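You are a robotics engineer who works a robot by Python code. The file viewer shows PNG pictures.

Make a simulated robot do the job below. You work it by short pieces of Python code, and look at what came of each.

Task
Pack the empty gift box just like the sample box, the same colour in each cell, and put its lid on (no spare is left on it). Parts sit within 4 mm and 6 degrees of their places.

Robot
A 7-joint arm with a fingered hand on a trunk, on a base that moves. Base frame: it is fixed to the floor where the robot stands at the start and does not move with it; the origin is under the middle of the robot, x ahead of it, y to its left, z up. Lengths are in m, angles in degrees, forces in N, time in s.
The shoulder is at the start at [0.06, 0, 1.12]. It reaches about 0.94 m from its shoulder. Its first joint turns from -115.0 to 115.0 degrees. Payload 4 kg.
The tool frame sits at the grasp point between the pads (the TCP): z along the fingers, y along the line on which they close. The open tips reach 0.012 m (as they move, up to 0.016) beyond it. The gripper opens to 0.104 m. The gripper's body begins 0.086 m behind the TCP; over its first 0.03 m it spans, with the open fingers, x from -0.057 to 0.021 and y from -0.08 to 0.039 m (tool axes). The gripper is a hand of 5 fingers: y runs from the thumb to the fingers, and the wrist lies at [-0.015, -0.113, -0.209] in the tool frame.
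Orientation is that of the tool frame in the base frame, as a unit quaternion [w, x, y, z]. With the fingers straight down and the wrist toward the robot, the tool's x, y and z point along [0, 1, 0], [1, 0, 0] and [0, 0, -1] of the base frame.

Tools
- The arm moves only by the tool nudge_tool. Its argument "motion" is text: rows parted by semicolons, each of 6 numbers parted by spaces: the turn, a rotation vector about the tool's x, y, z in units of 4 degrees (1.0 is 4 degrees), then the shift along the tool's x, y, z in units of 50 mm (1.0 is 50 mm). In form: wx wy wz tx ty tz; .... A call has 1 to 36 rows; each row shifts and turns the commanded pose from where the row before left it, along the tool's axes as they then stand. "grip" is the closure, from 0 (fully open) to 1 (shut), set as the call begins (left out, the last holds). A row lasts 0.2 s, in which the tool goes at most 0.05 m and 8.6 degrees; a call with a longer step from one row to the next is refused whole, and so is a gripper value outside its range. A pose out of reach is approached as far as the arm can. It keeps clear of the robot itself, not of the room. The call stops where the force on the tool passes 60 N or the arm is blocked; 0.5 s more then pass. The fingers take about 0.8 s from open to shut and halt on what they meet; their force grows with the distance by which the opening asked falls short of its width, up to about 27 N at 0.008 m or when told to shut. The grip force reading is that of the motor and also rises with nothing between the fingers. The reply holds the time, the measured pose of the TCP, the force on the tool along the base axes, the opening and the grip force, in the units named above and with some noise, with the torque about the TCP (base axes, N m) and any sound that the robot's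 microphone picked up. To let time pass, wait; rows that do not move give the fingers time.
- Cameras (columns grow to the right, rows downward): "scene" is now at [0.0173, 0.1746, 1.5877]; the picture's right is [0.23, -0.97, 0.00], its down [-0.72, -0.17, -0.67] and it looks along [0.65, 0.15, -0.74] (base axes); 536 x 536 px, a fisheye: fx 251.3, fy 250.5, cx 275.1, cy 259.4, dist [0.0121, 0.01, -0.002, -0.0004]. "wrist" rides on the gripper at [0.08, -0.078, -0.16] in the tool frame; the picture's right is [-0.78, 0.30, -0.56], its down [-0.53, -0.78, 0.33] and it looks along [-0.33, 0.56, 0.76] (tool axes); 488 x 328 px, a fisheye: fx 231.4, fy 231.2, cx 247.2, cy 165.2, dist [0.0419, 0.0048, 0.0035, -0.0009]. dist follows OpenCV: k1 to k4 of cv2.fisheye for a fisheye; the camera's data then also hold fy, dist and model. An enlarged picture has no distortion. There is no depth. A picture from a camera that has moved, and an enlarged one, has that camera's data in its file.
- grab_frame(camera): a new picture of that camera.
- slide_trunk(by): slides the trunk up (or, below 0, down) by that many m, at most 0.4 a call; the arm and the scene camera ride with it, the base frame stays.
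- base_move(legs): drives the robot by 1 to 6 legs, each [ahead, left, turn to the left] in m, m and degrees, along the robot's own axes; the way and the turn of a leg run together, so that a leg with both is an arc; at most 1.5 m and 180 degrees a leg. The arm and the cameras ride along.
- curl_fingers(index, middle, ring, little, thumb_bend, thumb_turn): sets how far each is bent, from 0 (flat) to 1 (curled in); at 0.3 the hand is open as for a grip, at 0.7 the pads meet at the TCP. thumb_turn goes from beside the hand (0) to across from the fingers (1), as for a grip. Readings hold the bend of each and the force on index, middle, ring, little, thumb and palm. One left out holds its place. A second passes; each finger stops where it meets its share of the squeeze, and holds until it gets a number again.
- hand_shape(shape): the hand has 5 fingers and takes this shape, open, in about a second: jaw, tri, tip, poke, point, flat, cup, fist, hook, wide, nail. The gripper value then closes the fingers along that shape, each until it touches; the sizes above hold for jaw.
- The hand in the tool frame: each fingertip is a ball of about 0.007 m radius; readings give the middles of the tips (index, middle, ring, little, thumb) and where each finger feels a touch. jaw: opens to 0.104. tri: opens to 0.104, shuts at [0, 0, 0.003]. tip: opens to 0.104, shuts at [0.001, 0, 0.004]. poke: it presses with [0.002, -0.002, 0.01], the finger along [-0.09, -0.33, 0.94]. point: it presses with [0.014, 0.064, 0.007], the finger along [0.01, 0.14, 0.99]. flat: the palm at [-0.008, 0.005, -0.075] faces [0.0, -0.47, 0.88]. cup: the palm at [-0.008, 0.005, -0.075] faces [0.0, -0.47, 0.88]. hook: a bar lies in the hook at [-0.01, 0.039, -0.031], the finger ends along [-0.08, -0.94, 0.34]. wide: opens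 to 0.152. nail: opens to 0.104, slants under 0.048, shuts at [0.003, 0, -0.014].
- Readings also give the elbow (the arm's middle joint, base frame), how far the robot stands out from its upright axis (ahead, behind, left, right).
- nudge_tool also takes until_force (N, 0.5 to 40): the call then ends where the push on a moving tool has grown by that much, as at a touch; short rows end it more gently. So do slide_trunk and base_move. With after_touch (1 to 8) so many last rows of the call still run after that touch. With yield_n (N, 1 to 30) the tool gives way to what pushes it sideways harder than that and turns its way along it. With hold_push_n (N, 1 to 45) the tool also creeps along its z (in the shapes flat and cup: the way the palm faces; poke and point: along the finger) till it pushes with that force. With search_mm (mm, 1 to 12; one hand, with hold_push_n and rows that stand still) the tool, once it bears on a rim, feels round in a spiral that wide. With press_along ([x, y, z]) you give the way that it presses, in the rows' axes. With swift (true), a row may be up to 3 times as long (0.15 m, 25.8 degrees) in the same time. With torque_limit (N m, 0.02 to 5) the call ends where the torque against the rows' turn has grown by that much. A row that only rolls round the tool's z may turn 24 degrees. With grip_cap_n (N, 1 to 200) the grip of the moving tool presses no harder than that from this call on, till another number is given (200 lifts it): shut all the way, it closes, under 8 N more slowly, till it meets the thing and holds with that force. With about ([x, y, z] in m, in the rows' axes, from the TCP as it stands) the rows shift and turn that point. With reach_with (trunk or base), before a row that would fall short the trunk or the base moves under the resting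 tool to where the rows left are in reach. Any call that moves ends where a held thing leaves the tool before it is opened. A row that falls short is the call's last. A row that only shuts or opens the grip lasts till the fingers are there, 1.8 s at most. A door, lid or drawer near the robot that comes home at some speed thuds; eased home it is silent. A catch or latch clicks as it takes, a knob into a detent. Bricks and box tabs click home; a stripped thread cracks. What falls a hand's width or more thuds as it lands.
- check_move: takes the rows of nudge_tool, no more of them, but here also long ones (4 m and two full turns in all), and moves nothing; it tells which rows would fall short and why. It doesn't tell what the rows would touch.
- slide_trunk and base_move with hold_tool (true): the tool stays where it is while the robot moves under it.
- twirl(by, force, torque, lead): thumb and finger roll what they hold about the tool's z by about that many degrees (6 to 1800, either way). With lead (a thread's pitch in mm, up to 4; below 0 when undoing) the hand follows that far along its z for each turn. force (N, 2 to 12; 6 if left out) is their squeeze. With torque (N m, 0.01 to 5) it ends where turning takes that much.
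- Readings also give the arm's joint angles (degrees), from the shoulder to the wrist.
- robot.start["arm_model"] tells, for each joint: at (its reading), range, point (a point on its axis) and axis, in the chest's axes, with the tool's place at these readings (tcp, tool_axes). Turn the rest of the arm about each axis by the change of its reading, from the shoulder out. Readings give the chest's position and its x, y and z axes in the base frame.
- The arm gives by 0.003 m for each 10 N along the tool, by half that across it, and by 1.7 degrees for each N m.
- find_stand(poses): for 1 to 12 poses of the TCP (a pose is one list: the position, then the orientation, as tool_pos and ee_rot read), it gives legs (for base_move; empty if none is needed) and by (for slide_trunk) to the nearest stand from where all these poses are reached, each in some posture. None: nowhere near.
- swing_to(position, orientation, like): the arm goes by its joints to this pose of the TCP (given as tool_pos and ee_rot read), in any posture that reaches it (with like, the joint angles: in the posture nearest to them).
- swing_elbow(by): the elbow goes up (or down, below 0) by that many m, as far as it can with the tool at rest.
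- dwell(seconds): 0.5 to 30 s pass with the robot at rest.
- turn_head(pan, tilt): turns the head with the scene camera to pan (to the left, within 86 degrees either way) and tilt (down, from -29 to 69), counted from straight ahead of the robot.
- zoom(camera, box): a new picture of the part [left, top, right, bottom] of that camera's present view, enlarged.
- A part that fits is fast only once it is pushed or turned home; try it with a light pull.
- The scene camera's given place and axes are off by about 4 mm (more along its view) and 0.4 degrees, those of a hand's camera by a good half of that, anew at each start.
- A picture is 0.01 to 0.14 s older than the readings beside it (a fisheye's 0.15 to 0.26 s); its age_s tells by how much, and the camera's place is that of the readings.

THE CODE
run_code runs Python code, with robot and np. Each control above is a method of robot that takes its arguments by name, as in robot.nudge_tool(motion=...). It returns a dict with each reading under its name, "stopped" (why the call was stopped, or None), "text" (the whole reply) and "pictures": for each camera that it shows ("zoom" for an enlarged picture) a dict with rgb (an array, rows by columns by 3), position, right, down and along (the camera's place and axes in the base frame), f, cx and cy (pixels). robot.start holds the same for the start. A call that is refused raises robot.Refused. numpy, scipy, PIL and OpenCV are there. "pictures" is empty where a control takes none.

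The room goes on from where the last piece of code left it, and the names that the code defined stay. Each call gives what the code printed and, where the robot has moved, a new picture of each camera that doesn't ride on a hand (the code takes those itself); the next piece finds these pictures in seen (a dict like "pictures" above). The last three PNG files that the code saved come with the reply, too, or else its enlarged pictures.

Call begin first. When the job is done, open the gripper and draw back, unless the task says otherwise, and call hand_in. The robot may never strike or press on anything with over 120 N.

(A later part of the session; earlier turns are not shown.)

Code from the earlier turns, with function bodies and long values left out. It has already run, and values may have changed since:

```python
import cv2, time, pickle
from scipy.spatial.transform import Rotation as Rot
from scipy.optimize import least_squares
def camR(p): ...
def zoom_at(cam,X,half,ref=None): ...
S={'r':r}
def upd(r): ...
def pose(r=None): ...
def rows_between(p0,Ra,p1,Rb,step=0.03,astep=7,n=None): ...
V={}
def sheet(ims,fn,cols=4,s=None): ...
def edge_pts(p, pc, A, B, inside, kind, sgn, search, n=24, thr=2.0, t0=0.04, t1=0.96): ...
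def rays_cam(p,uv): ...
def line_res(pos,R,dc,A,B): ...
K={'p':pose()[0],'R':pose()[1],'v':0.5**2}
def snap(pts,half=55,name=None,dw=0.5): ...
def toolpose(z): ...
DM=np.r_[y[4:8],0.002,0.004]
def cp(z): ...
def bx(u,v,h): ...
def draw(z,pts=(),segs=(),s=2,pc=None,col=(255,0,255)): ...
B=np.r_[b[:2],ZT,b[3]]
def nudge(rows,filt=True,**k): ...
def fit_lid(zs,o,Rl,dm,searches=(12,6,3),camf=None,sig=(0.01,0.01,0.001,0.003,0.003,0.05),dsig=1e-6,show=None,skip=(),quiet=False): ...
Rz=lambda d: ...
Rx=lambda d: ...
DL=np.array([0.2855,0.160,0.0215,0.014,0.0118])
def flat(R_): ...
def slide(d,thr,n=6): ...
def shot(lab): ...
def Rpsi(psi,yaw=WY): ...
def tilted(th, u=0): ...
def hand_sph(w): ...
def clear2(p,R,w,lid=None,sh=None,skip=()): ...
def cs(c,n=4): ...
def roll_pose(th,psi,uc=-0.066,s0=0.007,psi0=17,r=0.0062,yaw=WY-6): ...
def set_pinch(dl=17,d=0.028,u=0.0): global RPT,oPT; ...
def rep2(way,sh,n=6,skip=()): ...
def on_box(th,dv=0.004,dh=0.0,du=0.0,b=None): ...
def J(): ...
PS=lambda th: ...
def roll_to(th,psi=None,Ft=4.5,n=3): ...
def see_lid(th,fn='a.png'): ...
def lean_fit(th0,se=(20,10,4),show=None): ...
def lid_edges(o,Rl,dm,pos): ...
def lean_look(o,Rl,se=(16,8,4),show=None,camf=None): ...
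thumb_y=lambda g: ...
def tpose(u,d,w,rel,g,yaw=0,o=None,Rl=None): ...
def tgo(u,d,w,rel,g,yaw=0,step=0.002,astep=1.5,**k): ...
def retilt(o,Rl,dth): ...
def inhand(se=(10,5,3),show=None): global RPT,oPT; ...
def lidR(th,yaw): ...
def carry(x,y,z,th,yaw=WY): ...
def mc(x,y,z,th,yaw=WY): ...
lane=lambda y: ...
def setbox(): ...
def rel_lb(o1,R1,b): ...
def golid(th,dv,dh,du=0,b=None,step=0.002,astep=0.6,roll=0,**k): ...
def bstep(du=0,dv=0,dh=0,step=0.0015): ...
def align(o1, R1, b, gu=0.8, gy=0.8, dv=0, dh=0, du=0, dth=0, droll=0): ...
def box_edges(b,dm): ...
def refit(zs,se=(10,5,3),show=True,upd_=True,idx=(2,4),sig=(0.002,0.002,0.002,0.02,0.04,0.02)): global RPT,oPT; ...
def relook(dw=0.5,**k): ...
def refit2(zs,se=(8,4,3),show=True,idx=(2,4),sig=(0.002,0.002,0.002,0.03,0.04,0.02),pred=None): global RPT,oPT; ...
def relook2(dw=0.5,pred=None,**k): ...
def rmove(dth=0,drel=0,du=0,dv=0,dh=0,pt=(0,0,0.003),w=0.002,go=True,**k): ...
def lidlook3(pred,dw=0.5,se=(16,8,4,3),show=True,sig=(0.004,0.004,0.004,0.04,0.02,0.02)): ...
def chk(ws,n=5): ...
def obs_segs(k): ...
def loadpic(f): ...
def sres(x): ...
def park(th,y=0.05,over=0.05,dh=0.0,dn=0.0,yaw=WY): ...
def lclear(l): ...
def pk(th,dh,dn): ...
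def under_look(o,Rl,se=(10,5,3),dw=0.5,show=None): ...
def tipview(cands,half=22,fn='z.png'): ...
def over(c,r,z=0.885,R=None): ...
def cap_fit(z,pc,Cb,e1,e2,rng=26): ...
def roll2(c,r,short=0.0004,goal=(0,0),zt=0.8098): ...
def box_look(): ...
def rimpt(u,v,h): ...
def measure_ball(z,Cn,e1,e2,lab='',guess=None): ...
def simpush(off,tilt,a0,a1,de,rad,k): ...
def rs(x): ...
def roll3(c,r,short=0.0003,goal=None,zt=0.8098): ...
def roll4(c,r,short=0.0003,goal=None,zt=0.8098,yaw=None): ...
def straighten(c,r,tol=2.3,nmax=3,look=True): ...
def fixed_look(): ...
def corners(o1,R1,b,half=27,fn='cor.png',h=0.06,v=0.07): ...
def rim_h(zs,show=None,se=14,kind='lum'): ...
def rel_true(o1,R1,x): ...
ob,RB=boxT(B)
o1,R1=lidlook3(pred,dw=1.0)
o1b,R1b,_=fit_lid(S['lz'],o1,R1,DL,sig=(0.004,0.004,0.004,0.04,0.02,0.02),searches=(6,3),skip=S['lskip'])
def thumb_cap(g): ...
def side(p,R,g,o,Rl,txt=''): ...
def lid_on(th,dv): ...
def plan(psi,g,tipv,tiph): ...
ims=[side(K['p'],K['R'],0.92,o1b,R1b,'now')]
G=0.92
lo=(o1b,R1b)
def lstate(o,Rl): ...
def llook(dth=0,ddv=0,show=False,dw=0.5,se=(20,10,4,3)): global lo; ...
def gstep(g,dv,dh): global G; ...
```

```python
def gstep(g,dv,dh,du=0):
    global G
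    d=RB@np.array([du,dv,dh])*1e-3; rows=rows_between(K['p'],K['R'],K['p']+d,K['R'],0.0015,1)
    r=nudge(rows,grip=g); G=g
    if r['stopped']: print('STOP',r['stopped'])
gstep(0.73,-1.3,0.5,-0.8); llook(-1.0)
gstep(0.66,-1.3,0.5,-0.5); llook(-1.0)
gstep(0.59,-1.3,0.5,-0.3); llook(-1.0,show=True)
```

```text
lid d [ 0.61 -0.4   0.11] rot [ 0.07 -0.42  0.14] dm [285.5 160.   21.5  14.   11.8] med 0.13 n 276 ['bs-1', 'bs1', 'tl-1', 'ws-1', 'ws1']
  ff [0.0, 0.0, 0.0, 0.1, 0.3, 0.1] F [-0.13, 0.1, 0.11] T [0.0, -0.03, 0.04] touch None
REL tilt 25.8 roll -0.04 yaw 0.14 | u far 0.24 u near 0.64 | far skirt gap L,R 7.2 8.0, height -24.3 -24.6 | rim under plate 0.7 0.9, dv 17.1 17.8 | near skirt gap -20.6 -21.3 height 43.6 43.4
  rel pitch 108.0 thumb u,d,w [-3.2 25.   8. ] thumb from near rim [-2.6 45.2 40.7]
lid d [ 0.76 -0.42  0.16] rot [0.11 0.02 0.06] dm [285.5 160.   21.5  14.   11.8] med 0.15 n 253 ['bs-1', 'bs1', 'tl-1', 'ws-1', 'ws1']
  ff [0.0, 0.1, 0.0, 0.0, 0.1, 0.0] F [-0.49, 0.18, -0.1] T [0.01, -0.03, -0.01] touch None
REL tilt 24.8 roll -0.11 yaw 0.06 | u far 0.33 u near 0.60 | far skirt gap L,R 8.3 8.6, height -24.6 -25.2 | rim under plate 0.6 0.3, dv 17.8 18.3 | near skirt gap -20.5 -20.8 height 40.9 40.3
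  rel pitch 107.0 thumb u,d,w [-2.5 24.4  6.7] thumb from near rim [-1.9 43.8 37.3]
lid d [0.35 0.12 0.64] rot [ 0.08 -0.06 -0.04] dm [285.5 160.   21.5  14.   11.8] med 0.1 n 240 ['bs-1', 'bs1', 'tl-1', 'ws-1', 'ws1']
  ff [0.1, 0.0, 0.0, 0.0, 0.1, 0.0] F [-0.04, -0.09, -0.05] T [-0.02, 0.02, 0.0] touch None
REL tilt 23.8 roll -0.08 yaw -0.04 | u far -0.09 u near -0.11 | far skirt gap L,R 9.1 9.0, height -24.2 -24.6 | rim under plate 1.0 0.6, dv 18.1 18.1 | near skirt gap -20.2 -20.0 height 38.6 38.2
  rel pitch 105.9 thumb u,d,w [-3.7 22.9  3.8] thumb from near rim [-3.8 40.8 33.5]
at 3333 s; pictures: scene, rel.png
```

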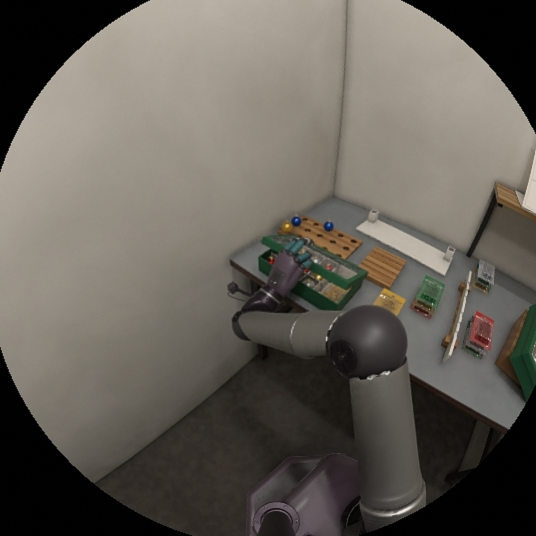

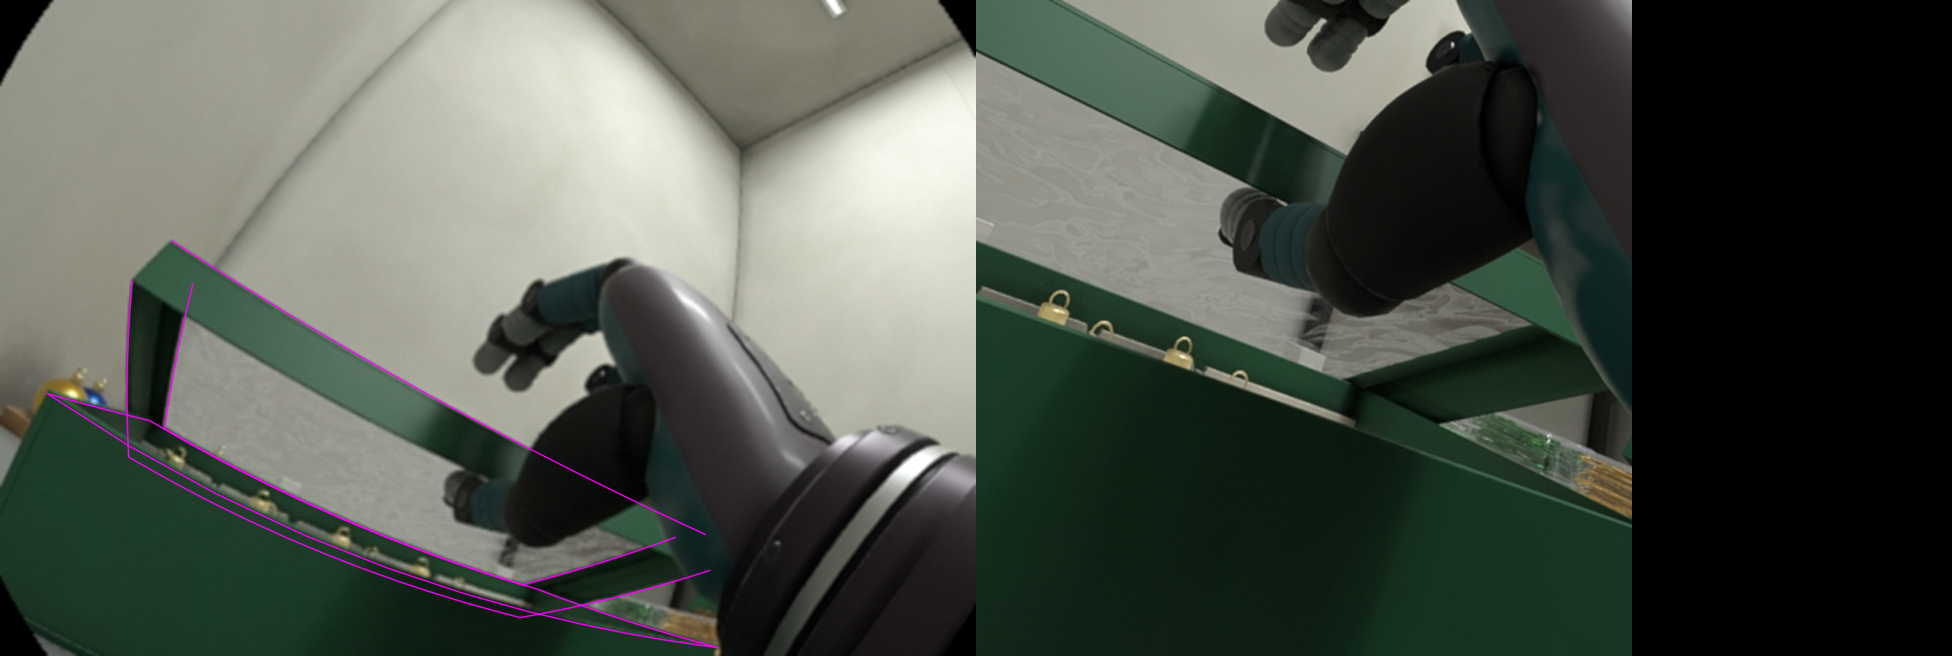

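```python
gstep(0.52,-2.6,0.5,0.2); llook(-1.0,-1)
gstep(0.45,-2.6,0.5,0.2); llook(-1.0,-1)
gstep(0.38,-2.6,0.5,0.2); llook(-1.0,-1,show=True)
sheet([side(K['p'],K['R'],G,*lo,'now')],'side.png',cols=1)
```

```text
lid d [ 0.62 -0.06 -0.42] rot [0.11 0.11 0.05] dm [285.5 160.   21.5  14.   11.8] med 0.11 n 244 ['bs-1', 'bs1', 'tl-1', 'ws-1', 'ws1']
  ff [0.0, 0.0, 0.1, 0.0, 0.1, 0.0] F [-0.03, -0.08, -0.35] T [-0.02, -0.01, 0.0] touch None
REL tilt 22.9 roll -0.12 yaw 0.05 | u far -0.02 u near 0.22 | far skirt gap L,R 8.7 8.9, height -24.9 -25.5 | rim under plate -0.0 -0.5, dv 17.7 18.1 | near skirt gap -18.8 -19.0 height 35.7 35.1
  rel pitch 105.0 thumb u,d,w [-4.2 21.2  2.6] thumb from near rim [-4.  37.6 30.4]
lid d [ 1.21 -0.22  0.22] rot [ 0.03 -0.32  0.07] dm [285.5 160.   21.5  14.   11.8] med 0.11 n 221 ['bs-1', 'bs1', 'tl-1', 'ws-1', 'ws1']
  ff [0.0, 0.0, 0.0, 0.0, 0.2, 0.1] F [0.17, -0.35, 0.15] T [0.01, -0.02, 0.01] touch None
REL tilt 21.5 roll -0.01 yaw 0.07 | u far 0.20 u near 0.39 | far skirt gap L,R 9.6 9.9, height -23.7 -23.8 | rim under plate 1.0 1.0, dv 17.6 18.0 | near skirt gap -18.3 -18.7 height 33.5 33.5
  rel pitch 103.7 thumb u,d,w [-3.3 19.9  1.7] thumb from near rim [-2.9 35.7 28.6]
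lid d [ 1.17 -0.54  0.18] rot [0.01 0.31 0.08] dm [285.5 160.   21.5  14.   11.8] med 0.1 n 225 ['bs-1', 'bs1', 'tl-1', 'ws-1', 'ws1']
  ff [0.0, 0.1, 0.0, 0.0, 0.1, 0.0] F [-0.16, -0.13, -0.28] T [-0.01, -0.05, -0.01] touch None
REL tilt 20.8 roll -0.03 yaw 0.08 | u far 0.49 u near 0.73 | far skirt gap L,R 9.7 10.1, height -24.3 -24.5 | rim under plate 0.2 0.2, dv 17.7 18.1 | near skirt gap -17.7 -18.1 height 31.2 31.1
  rel pitch 103.1 thumb u,d,w [-3.4 17.1 -1.8] thumb from near rim [-2.7 31.4 24.1]
at 3337 s; pictures: scene, rel.png, side.png
```

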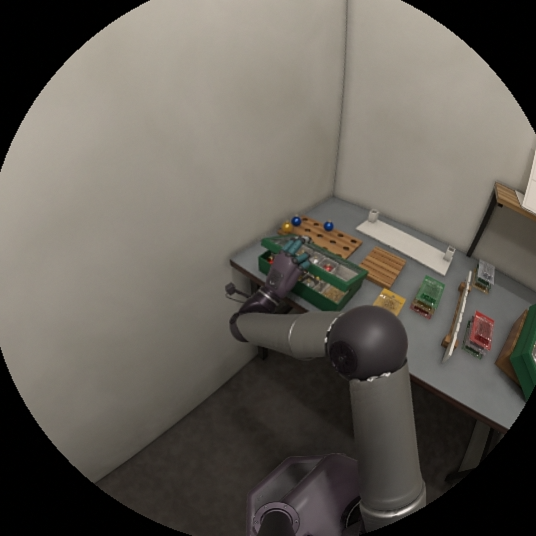

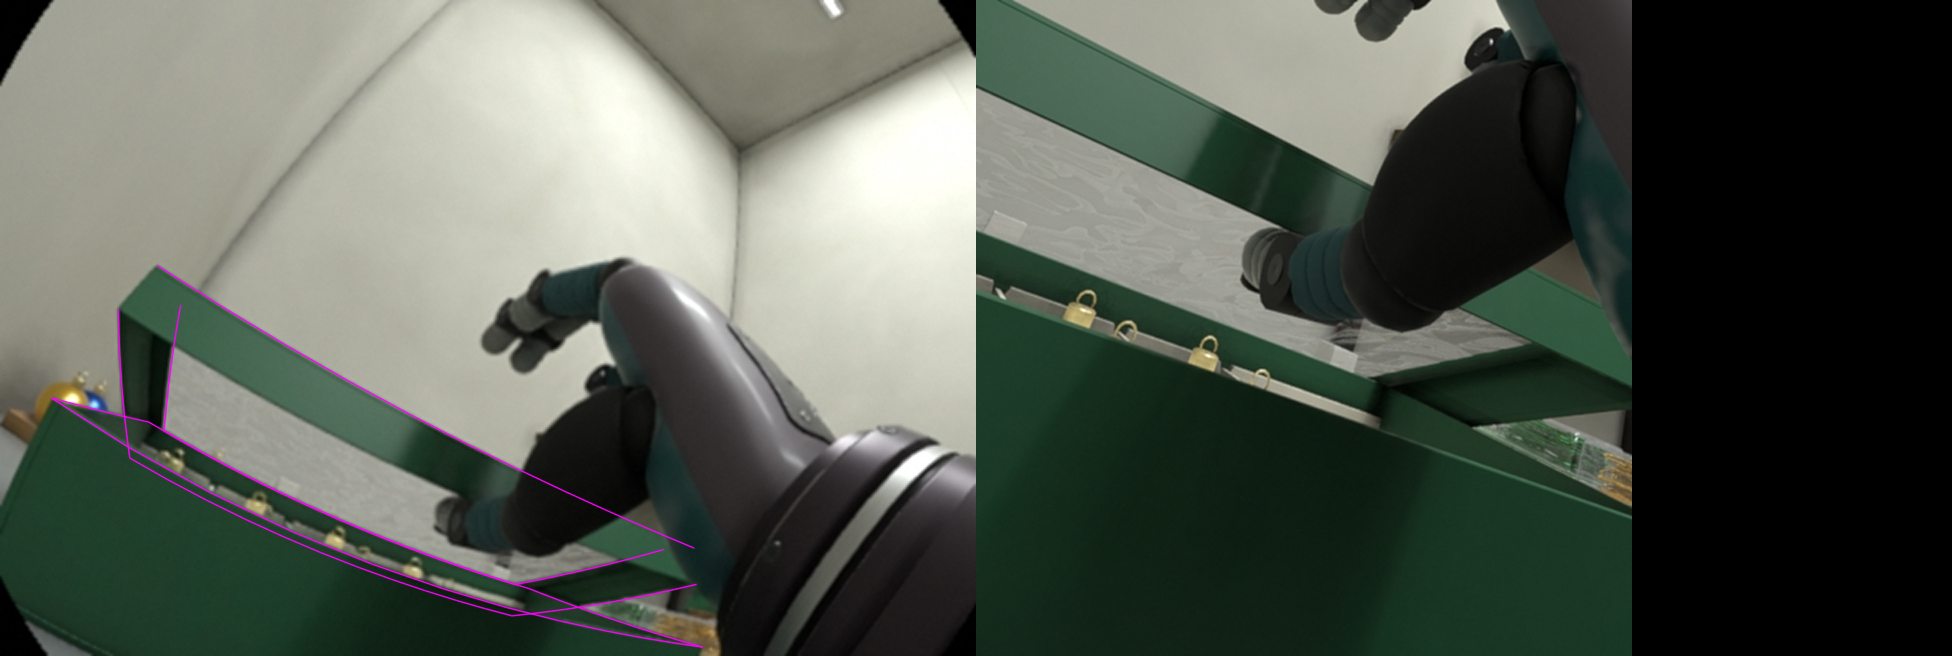

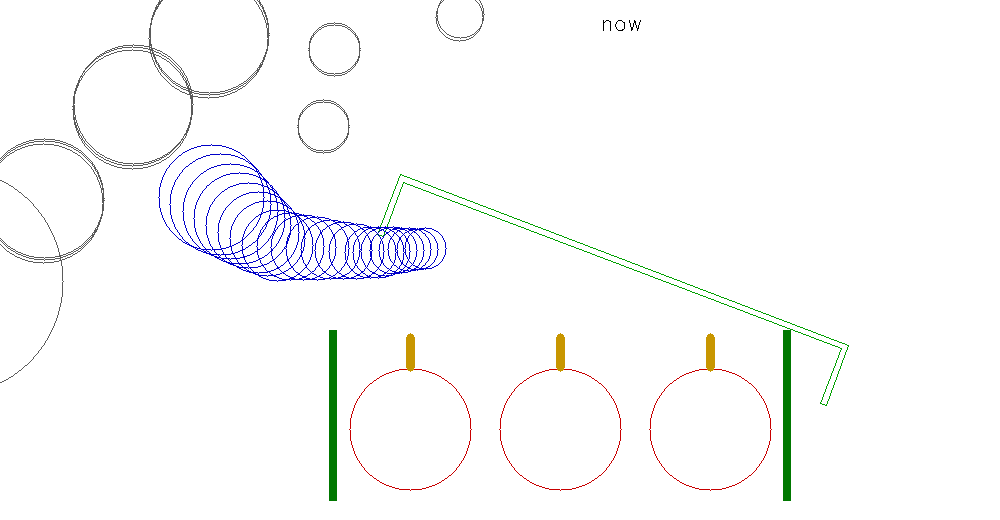

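```python
cpt=(0,thumb_y(G)+0.007,-0.012); WG=0.104*(1-G)
rmove(drel=-3.5,dh=-3.5,dv=-0.9,du=-0.3,pt=cpt,w=WG); llook(-1.4,0)
rmove(drel=-3.5,dh=-3.5,dv=-0.8,pt=cpt,w=WG); llook(-1.4,0,show=True)
sheet([side(K['p'],K['R'],G,*lo,'now')],'side.png',cols=1)
```

```text
move [-0.3  1.  -4.6] psi 78.7 [('box', 13), ('table', 70)]
lid d [0.39 0.57 0.75] rot [0.11 0.28 0.21] dm [285.5 160.   21.5  14.   11.8] med 0.1 n 203 ['bs-1', 'bs1', 'tl-1', 'ws-1', 'ws1']
  ff [0.1, 0.1, 0.0, 0.0, 0.1, 0.0] F [-0.03, 0.21, 0.0] T [0.02, 0.01, 0.01] touch None
REL tilt 19.7 roll -0.13 yaw 0.21 | u far -0.87 u near -0.23 | far skirt gap L,R 10.2 11.2, height -23.6 -24.3 | rim under plate 0.7 0.4, dv 17.6 18.7 | near skirt gap -17.2 -18.2 height 29.0 28.4
  rel pitch 98.8 thumb u,d,w [-3.7 16.7 -3.1] thumb from near rim [-4.  30.5 20.8]
move [-0.   1.  -4.7] psi 75.6 [('box', 11), ('table', 67)]
lid d [-5.95 -1.7   0.85] rot [ 0.1  -1.37  1.17] dm [285.5 160.   21.5  14.   11.8] med 0.16 n 175 ['bs-1', 'bs1', 'tl-1', 'ws-1', 'ws1']
  ff [0.0, 0.0, 0.0, 0.0, 0.1, 0.0] F [-0.37, 0.07, -0.07] T [0.02, 0.01, 0.01] touch None
REL tilt 16.9 roll -0.01 yaw 1.17 | u far -0.18 u near 2.88 | far skirt gap L,R 2.7 8.5, height -21.6 -21.6 | rim under plate -0.3 1.3, dv 8.9 14.4 | near skirt gap -7.3 -13.2 height 23.9 23.9
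  rel pitch 92.2 thumb u,d,w [-5.6 22.  -2.2] thumb from near rim [-3.1 28.6 16. ]
at 3342 s; pictures: scene, rel.png, side.png
```

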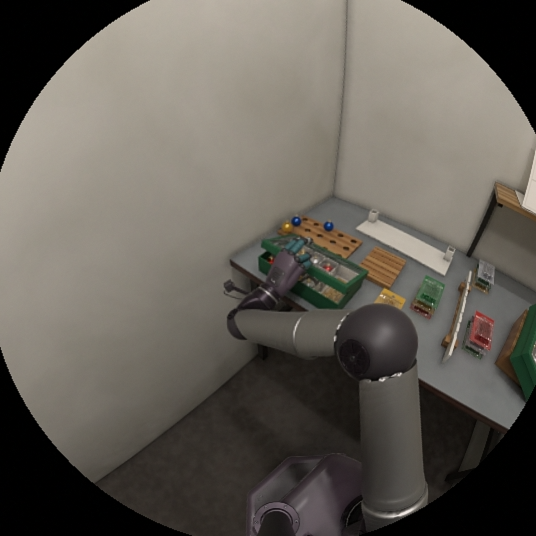

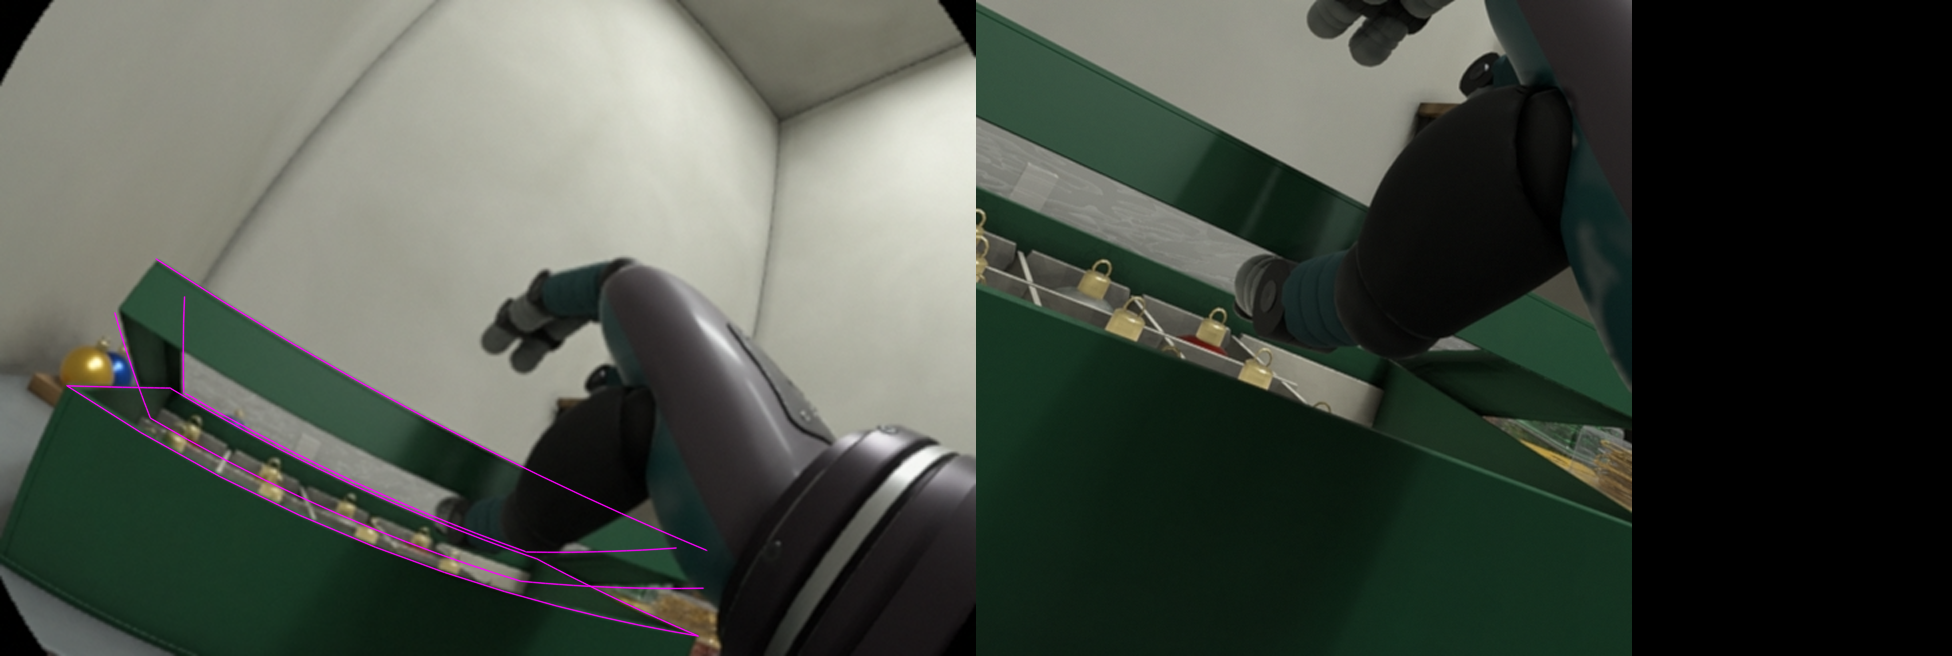

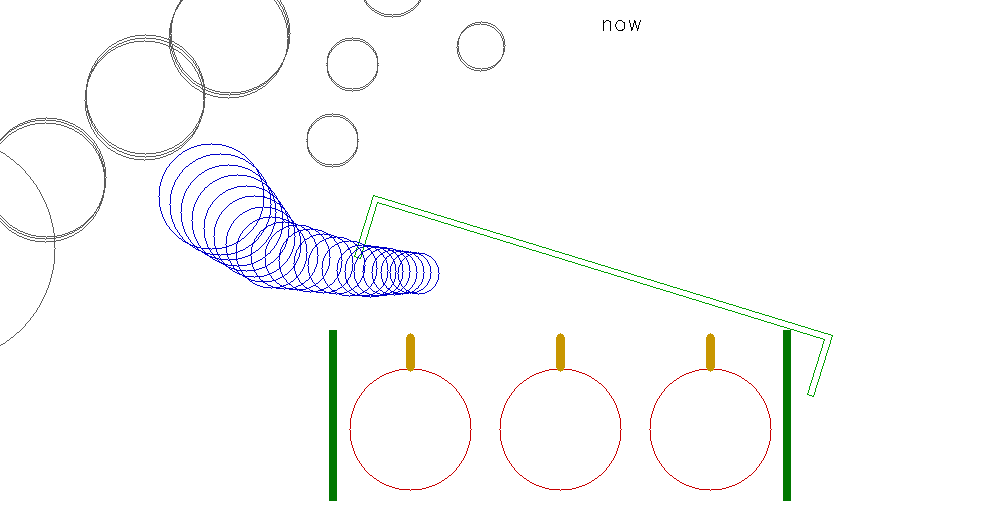

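```python
def lid_con(x):
    th,dv,du,yaw=x[:4]; Rl=RB@Rz(yaw)@Rx(-th); o=bx(du,DM[1]/2,DM[2])-Rl@np.array([0,DL[1]/2-0.002-dv,0.0195]); return o+np.array([0,0,x[4]]),Rl
def near_edges(o,Rl):
    f=lambda *x:o+Rl@np.array(x); L,W,H=DL[0]/2,DL[1]/2,DL[2]
    return {'t':(f(-L,-W,H),f(-0.03,-W,H),-Rl[:,2],'green',1),'b':(f(-L+0.03,-W+0.0005,0),f(-0.03,-W+0.0005,0),Rl[:,2],'green',1),'v':(f(-L,-W,0),f(-L,-W,H),Rl[:,0],'green',1),
            'br':(f(L,-W+0.005,0),f(L,-W+0.06,0),Rl[:,2],'green',1),'bl':(f(-L,-W+0.002,0),f(-L,-W+0.035,0),Rl[:,0],'green',1)}
def fit_con(zs,x0,searches=(20,8,3),show=None,sig=(2,0.004,0.001,0.3,0.0007),skip=()):
    x=np.array(x0,float); x0=x.copy()
    for se in searches:
        M=[]; E=near_edges(*lid_con(x))
        for z in zs:
            pc=cp(z)
            for k,e in E.items():
                if k in skip: continue
                uv=edge_pts(z,pc,*e,se,n=30,thr=2.0)
                if len(uv)>3: M.append((z,k,rays_cam(z,uv),uv,pc['position'],camR(pc)))
        def res(x):
            E=near_edges(*lid_con(x)); e=np.concatenate([line_res(pos,R,dc,E[k][0],E[k][1]) for z,k,dc,uv,pos,R in M]); e=np.sign(e)*np.sqrt(0.5*np.log1p(e*e/0.5))
            return np.r_[e*0.5,(x-x0)/np.array(sig)]
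        s=least_squares(res,x,x_scale=[1,0.001,0.001,1,0.001]); x=s.x
    print('con fit th %.2f dv %.1f du %.2f yaw %.2f dz %.2f'%(x[0],x[1]*1e3,x[2]*1e3,x[3],x[4]*1e3),'med %.2f'%np.median(abs(s.fun)),sorted(set(m[1] for m in M)))
    if show:
        ims=[]
        for z in zs:
            im=draw(z,[],[(e[0],e[1]) for e in near_edges(*lid_con(x)).values()],s=1.2)
            for m in M:
                if m[0] is z:
                    for u in m[3]: cv2.circle(im,(int((u[0]+.5)*1.2),int((u[1]+.5)*1.2)),1,(255,255,0),-1)
            ims.append(im)
        sheet(ims,show,cols=3)
    return x
xc=fit_con(S['lz'],[18,0.018,0,0,0],show='con.png'); lo=lid_con(xc); rel_lb(*lo,B)
def thumb_look(fn='th.png'):
    z=snap([bx(-0.003,-DM[1]/2+0.005,DM[2]+0.008)],36)[0]
    t=pose()[0]+pose()[1]@np.array(S['r']['fingertips'][4]); u=((t-ob)@RB)[0]
    L=[(bx(u,-DM[1]/2-0.04,DM[2]+h),bx(u,-DM[1]/2+0.04,DM[2]+h)) for h in(0,0.005,0.010)]+[(bx(u,-DM[1]/2+v,DM[2]),bx(u,-DM[1]/2+v,DM[2]+0.01)) for v in(-0.02,0,0.02)]+[(bx(-0.06,-DM[1]/2,DM[2]),bx(0.1,-DM[1]/2,DM[2]))]
    z2=dict(z); z2['rgb']=np.clip((z['rgb']/255.)**0.6*300,0,255).astype(np.uint8)
    sheet([cv2.resize(z2['rgb'],None,fx=1.8,fy=1.8,interpolation=cv2.INTER_CUBIC),draw(z2,[],L,s=1.8)],fn,cols=2); print('thumb tip from near rim',((t-bx(0,-DM[1]/2,DM[2]))@RB*1e3).round(1))
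thumb_look()
```

```text
con fit th 18.37 dv 17.4 du 0.46 yaw -0.01 dz -0.22 med 0.12 ['b', 'br', 't', 'v']
REL tilt 18.4 roll 0.00 yaw -0.01 | u far 0.46 u near 0.43 | far skirt gap L,R 10.4 10.4, height -24.2 -24.2 | rim under plate -0.2 -0.2, dv 17.5 17.5 | near skirt gap -16.2 -16.2 height 24.9 24.9
thumb tip from near rim [-2.6 27.5 16. ]
at 3342 s; pictures: scene, con.png, th.png
```

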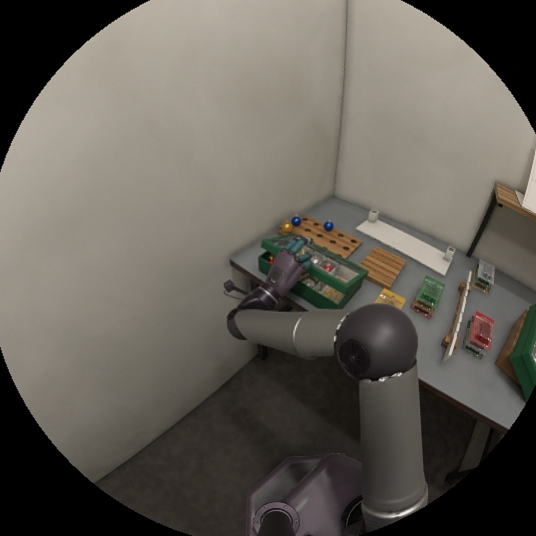

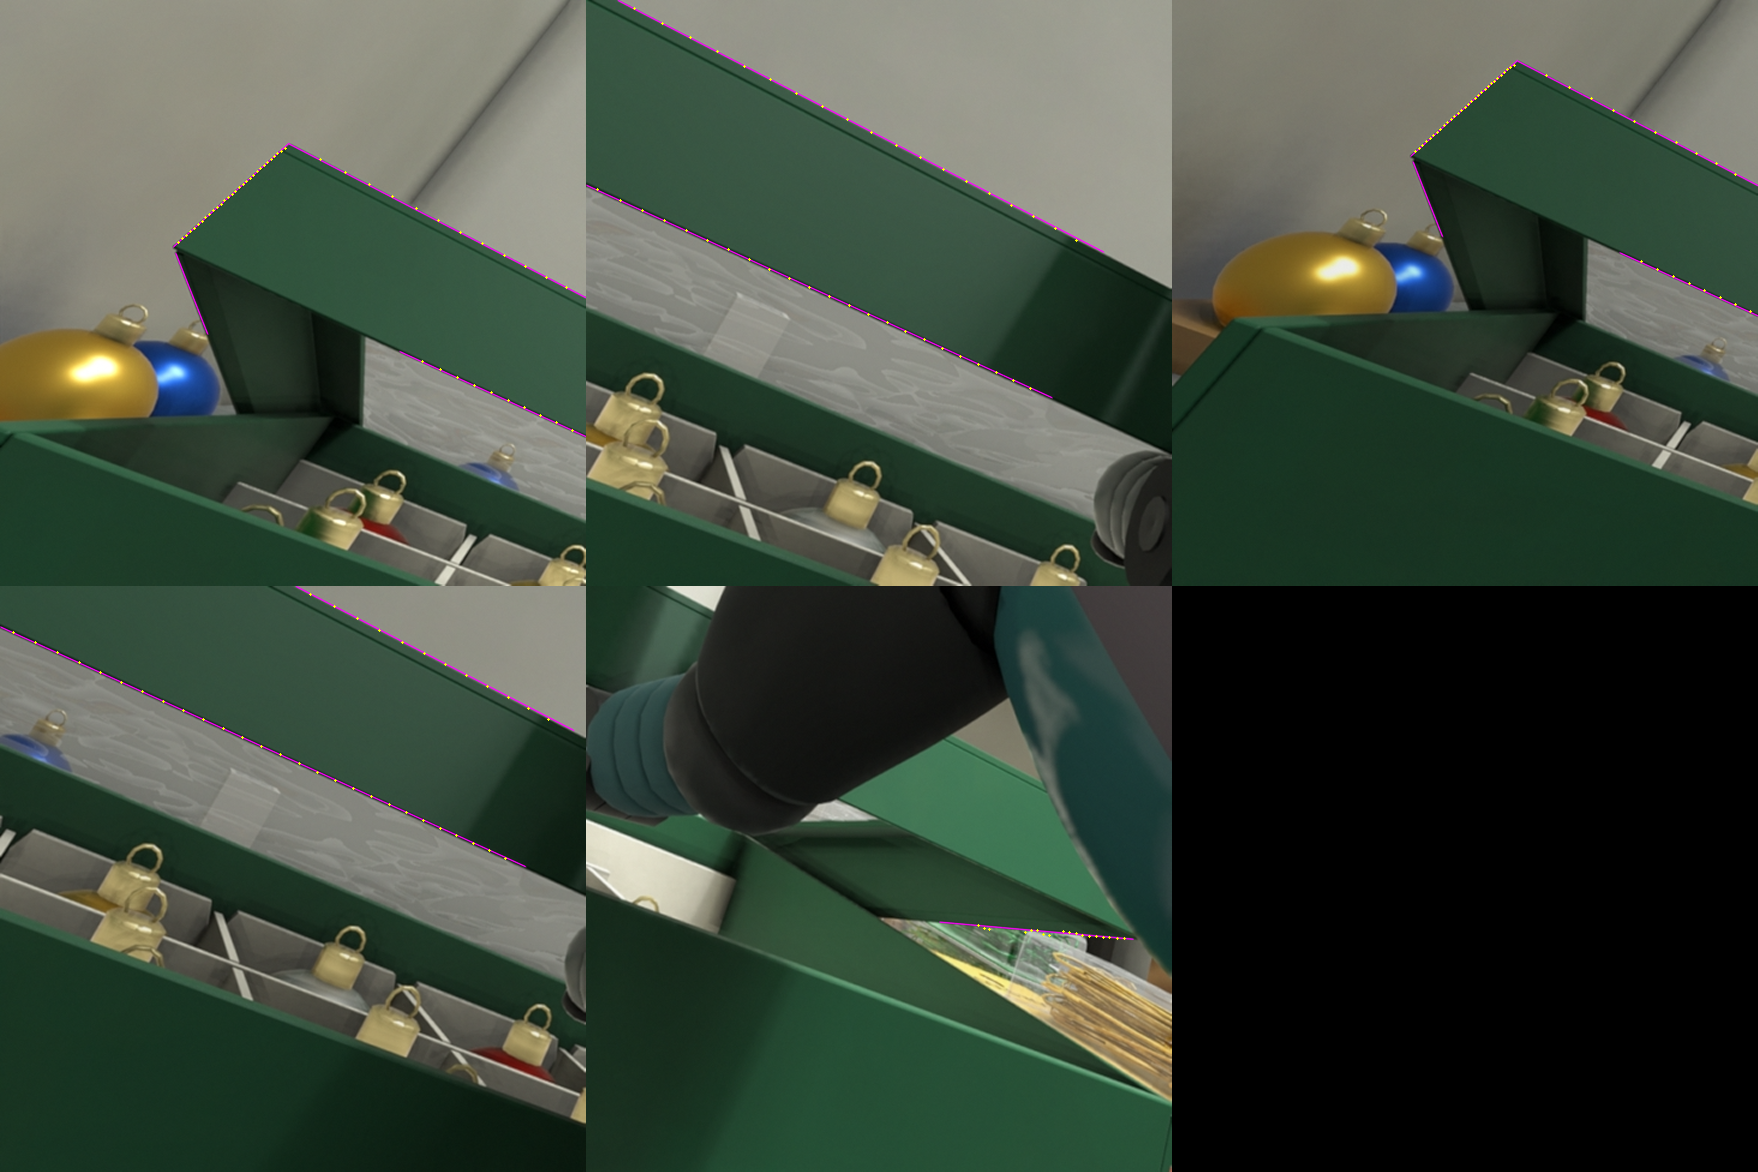

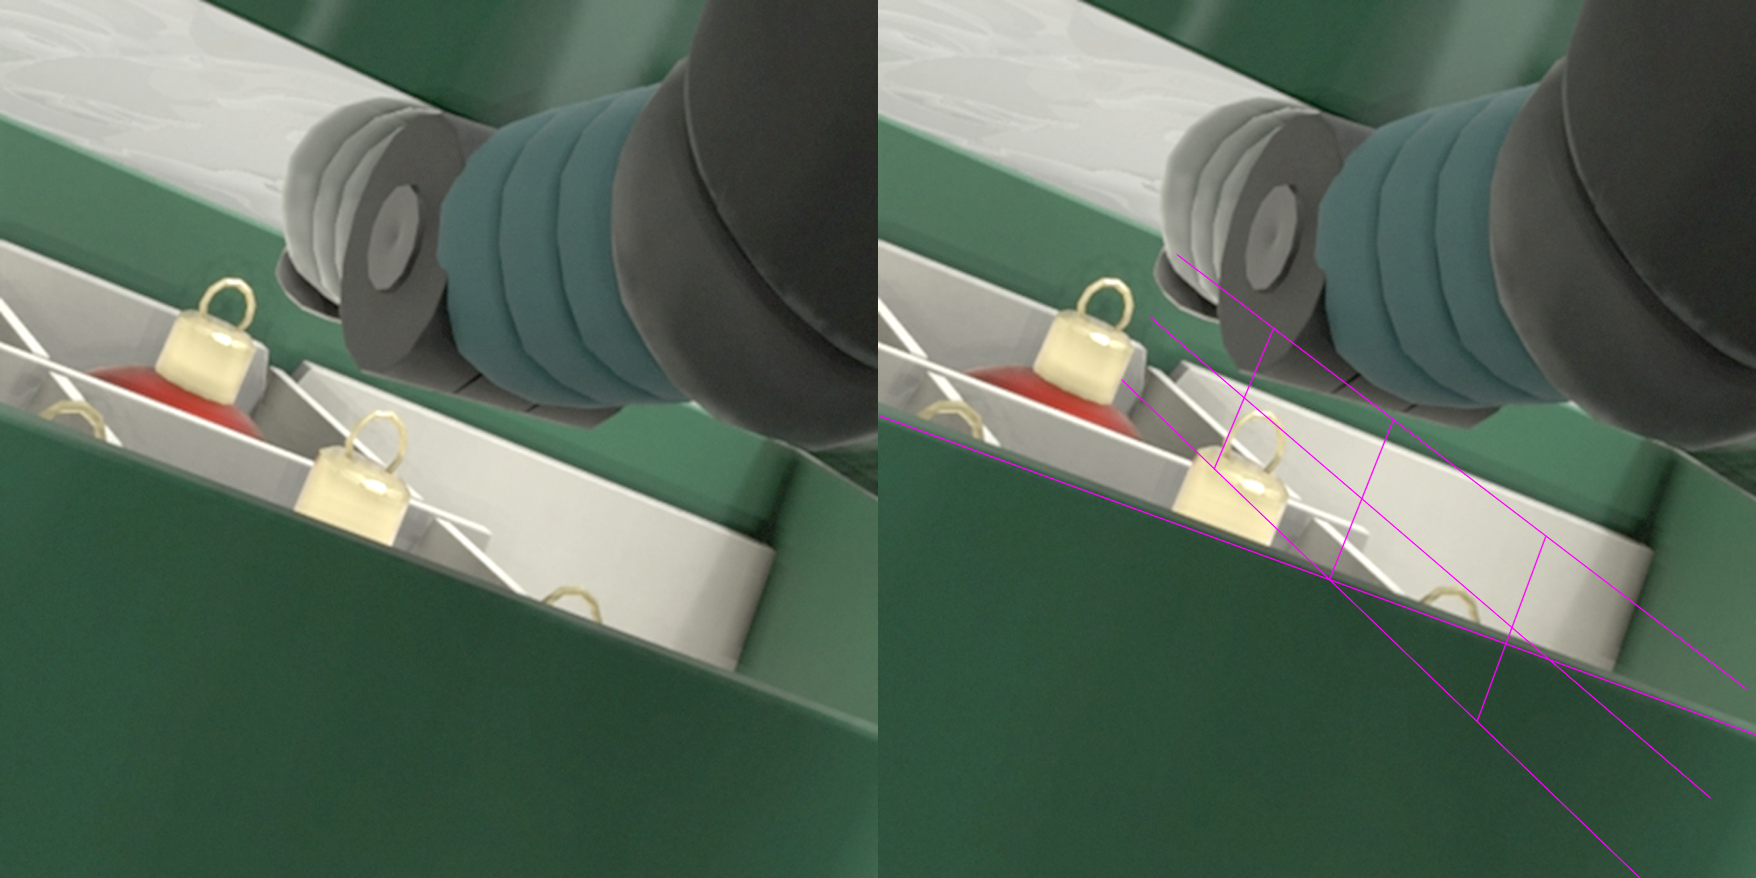

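```python
def clook(dth=0,show=None,dw=0.5):
    global xc,lo
    x0=xc.copy(); x0[0]+=dth; x0[2:]=0; o,Rl=lid_con(x0); f=lambda *x:o+Rl@np.array(x)
    zs=snap([f(-0.13,-0.07,0.01),f(-0.06,-0.08,0.01),f(0.14,-0.05,0.0)],50,dw=dw); S['lz']=zs
    xc=fit_con(zs,x0,show=show); lo=lid_con(xc); rel_lb(*lo,B); K['p'],K['R']=[a.copy() for a in toolpose(zs[0])]; K['v']=0.1
    print('  ff',S['r']['finger forces'],'F',S['r'].get('mean force'))
bstep(0,-2.5,-5.0,step=0.001); clook(-2)
thumb_look()
```

```text
con fit th 16.66 dv 18.2 du -0.03 yaw -0.00 dz 0.02 med 0.08 ['b', 'br', 't', 'v']
REL tilt 16.7 roll 0.00 yaw -0.00 | u far -0.03 u near -0.03 | far skirt gap L,R 11.8 11.8, height -23.9 -23.9 | rim under plate 0.0 0.0, dv 18.2 18.2 | near skirt gap -16.2 -16.2 height 20.9 20.9
  ff [0.1, 0.0, 0.1, 0.1, 0.1, 0.0] F [-0.16, -0.24, 0.1]
thumb tip from near rim [-3.1 26.2 11.8]
at 3345 s; pictures: scene, th.png
```

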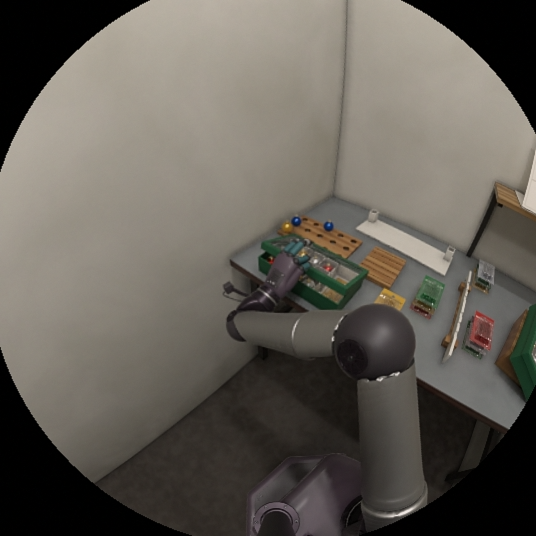

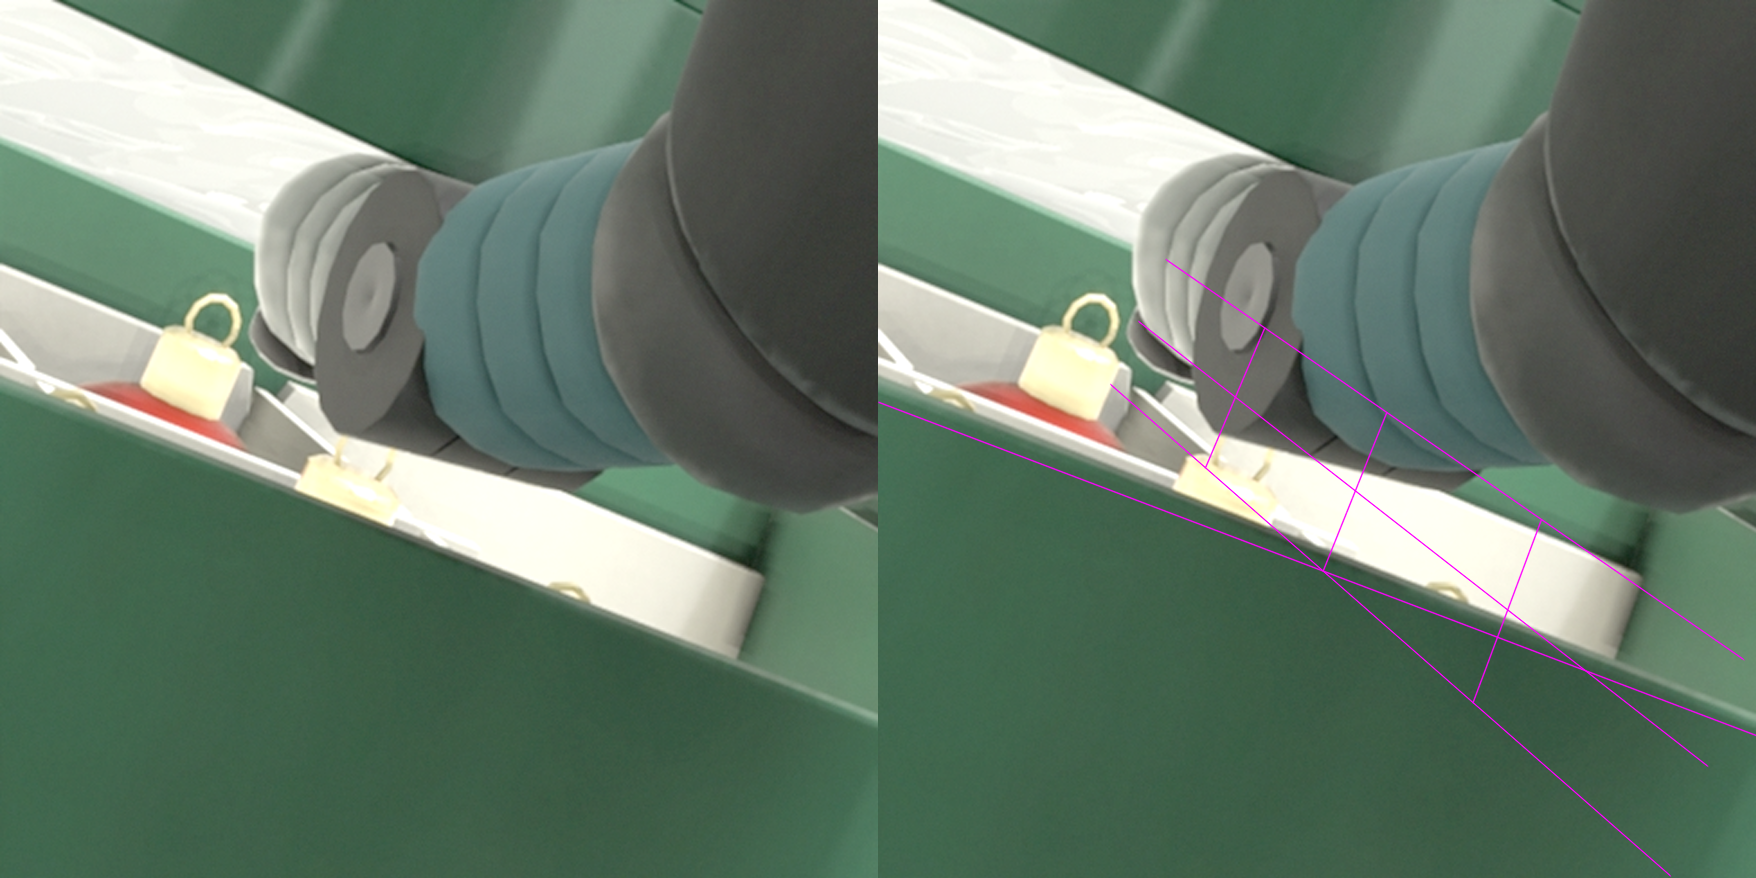

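```python
bstep(0,-4,0,step=0.001); clook(-0.3)
bstep(0,-4,0,step=0.001); clook(-0.3)
thumb_look()
```

```text
con fit th 16.77 dv 17.2 du 0.32 yaw 0.14 dz 0.11 med 0.08 ['b', 'br', 't', 'v']
REL tilt 16.8 roll 0.00 yaw 0.14 | u far 0.30 u near 0.67 | far skirt gap L,R 10.5 11.2, height -23.5 -23.5 | rim under plate 0.0 0.2, dv 16.9 17.5 | near skirt gap -15.0 -15.7 height 21.5 21.5
  ff [0.0, 0.1, 0.0, 0.1, 0.1, 0.0] F [-0.05, 0.51, 0.0]
con fit th 15.96 dv 18.4 du -0.61 yaw -0.02 dz -0.03 med 0.08 ['b', 'br', 't', 'v']
REL tilt 16.0 roll 0.00 yaw -0.02 | u far -0.61 u near -0.65 | far skirt gap L,R 12.3 12.3, height -23.8 -23.8 | rim under plate -0.0 -0.0, dv 18.4 18.3 | near skirt gap -16.2 -16.1 height 19.1 19.1
  ff [0.0, 0.0, 0.0, 0.0, 0.1, 0.1] F [0.06, -0.15, 0.5]
thumb tip from near rim [-3.8 16.4 11. ]
at 3348 s; pictures: scene, th.png
```

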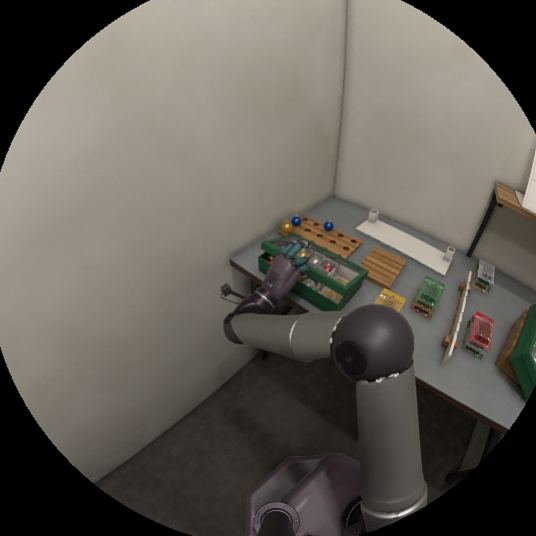

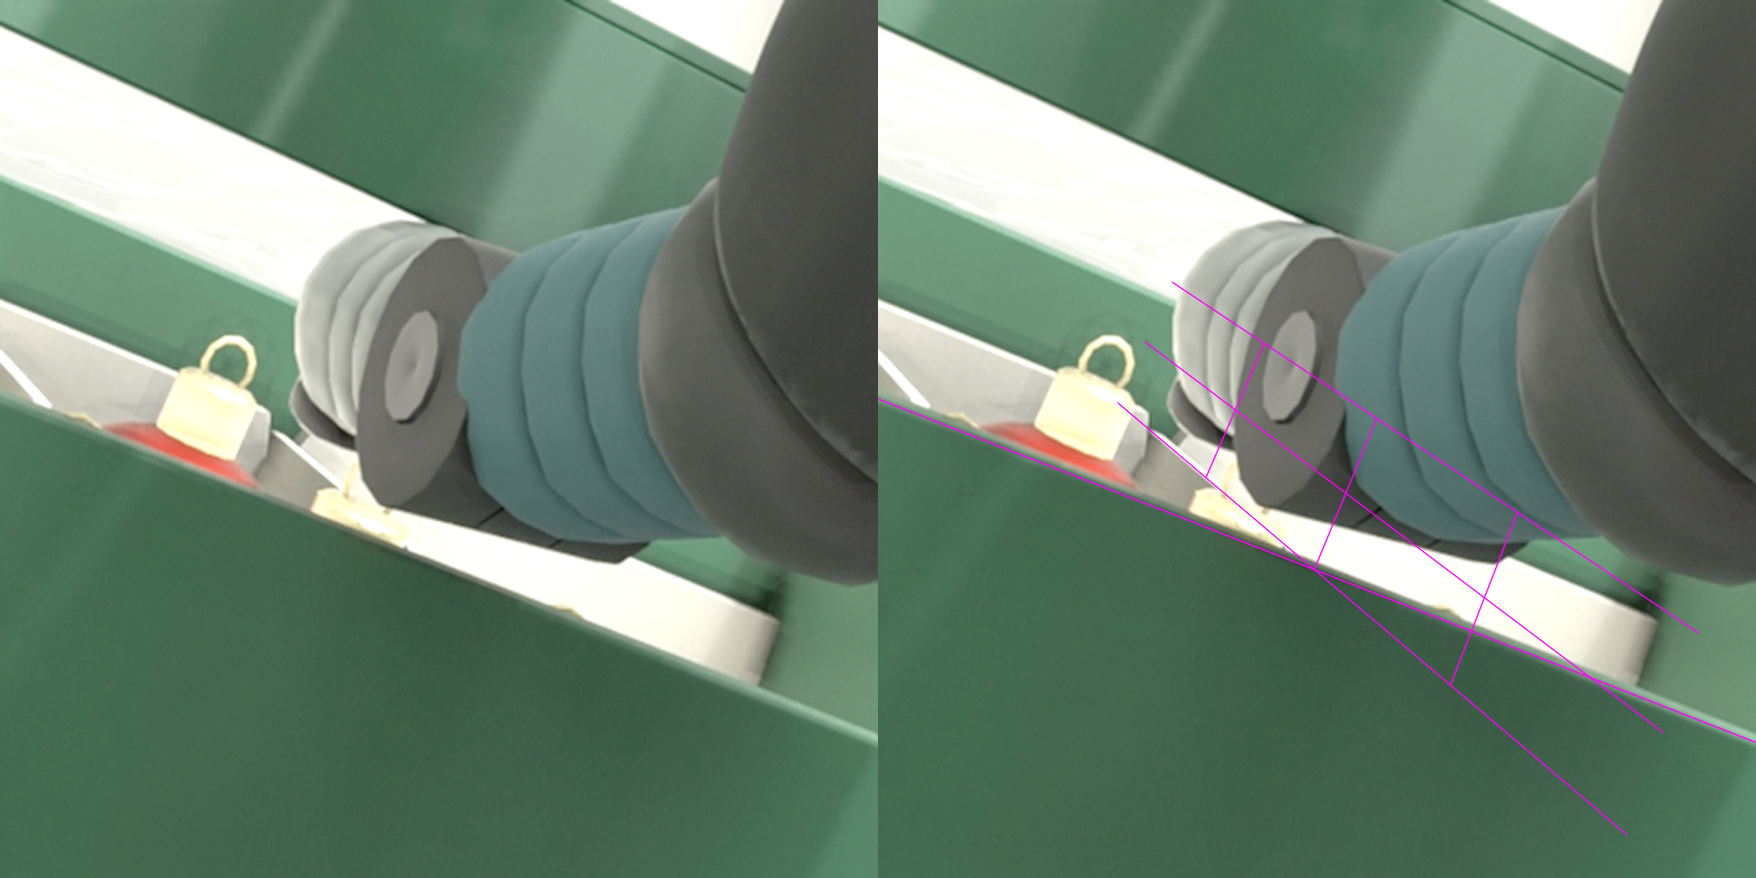

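```python
r=bstep(0,-13,0.4,step=0.0008); print(r['text'][-400:])
x0=xc.copy(); clook(8.05-xc[0],show='con.png')
r=bstep(0,-20,4,step=0.002)
z=zoom_at('scene',bx(0.02,0,0.04),62); sheet([V['ref2'][0],z],'cmp.png',cols=2,s=1.7)
```

```text
, -106.4, -50.6]
elbow: [0.1756, 0.3693, 1.0388]
joints allow a turn about the tool's z of: [240.0, -110.0]
trunk travel left (down, up): [-0.391, 0.599]
robot x, y, heading: [-0.0022, 0.1334, 0.6]
stands out: [0.419, 0.276, 0.562, 0.276]
chest position: [-0.0034, 0.1355, 0.8097]
chest axes: [[0.9999, 0.0138, -0.0007], [-0.0138, 0.9999, -0.0025], [0.0006, 0.0025, 1.0]]
head pan, tilt: [45.0, 40.0]
con fit th 8.43 dv 20.8 du 0.28 yaw 0.01 dz 0.62 med 0.16 ['b', 'bl', 'br', 't', 'v']
REL tilt 8.4 roll 0.00 yaw 0.01 | u far 0.27 u near 0.30 | far skirt gap L,R 17.7 17.7, height -21.7 -21.7 | rim under plate 0.6 0.6, dv 20.7 20.7 | near skirt gap -17.2 -17.2 height 1.1 1.1
  ff [0.1, 0.0, 0.0, 0.0, 0.0, 0.0] F [0.13, 0.23, 0.29]
at 3355 s; pictures: scene, con.png, cmp.png
```

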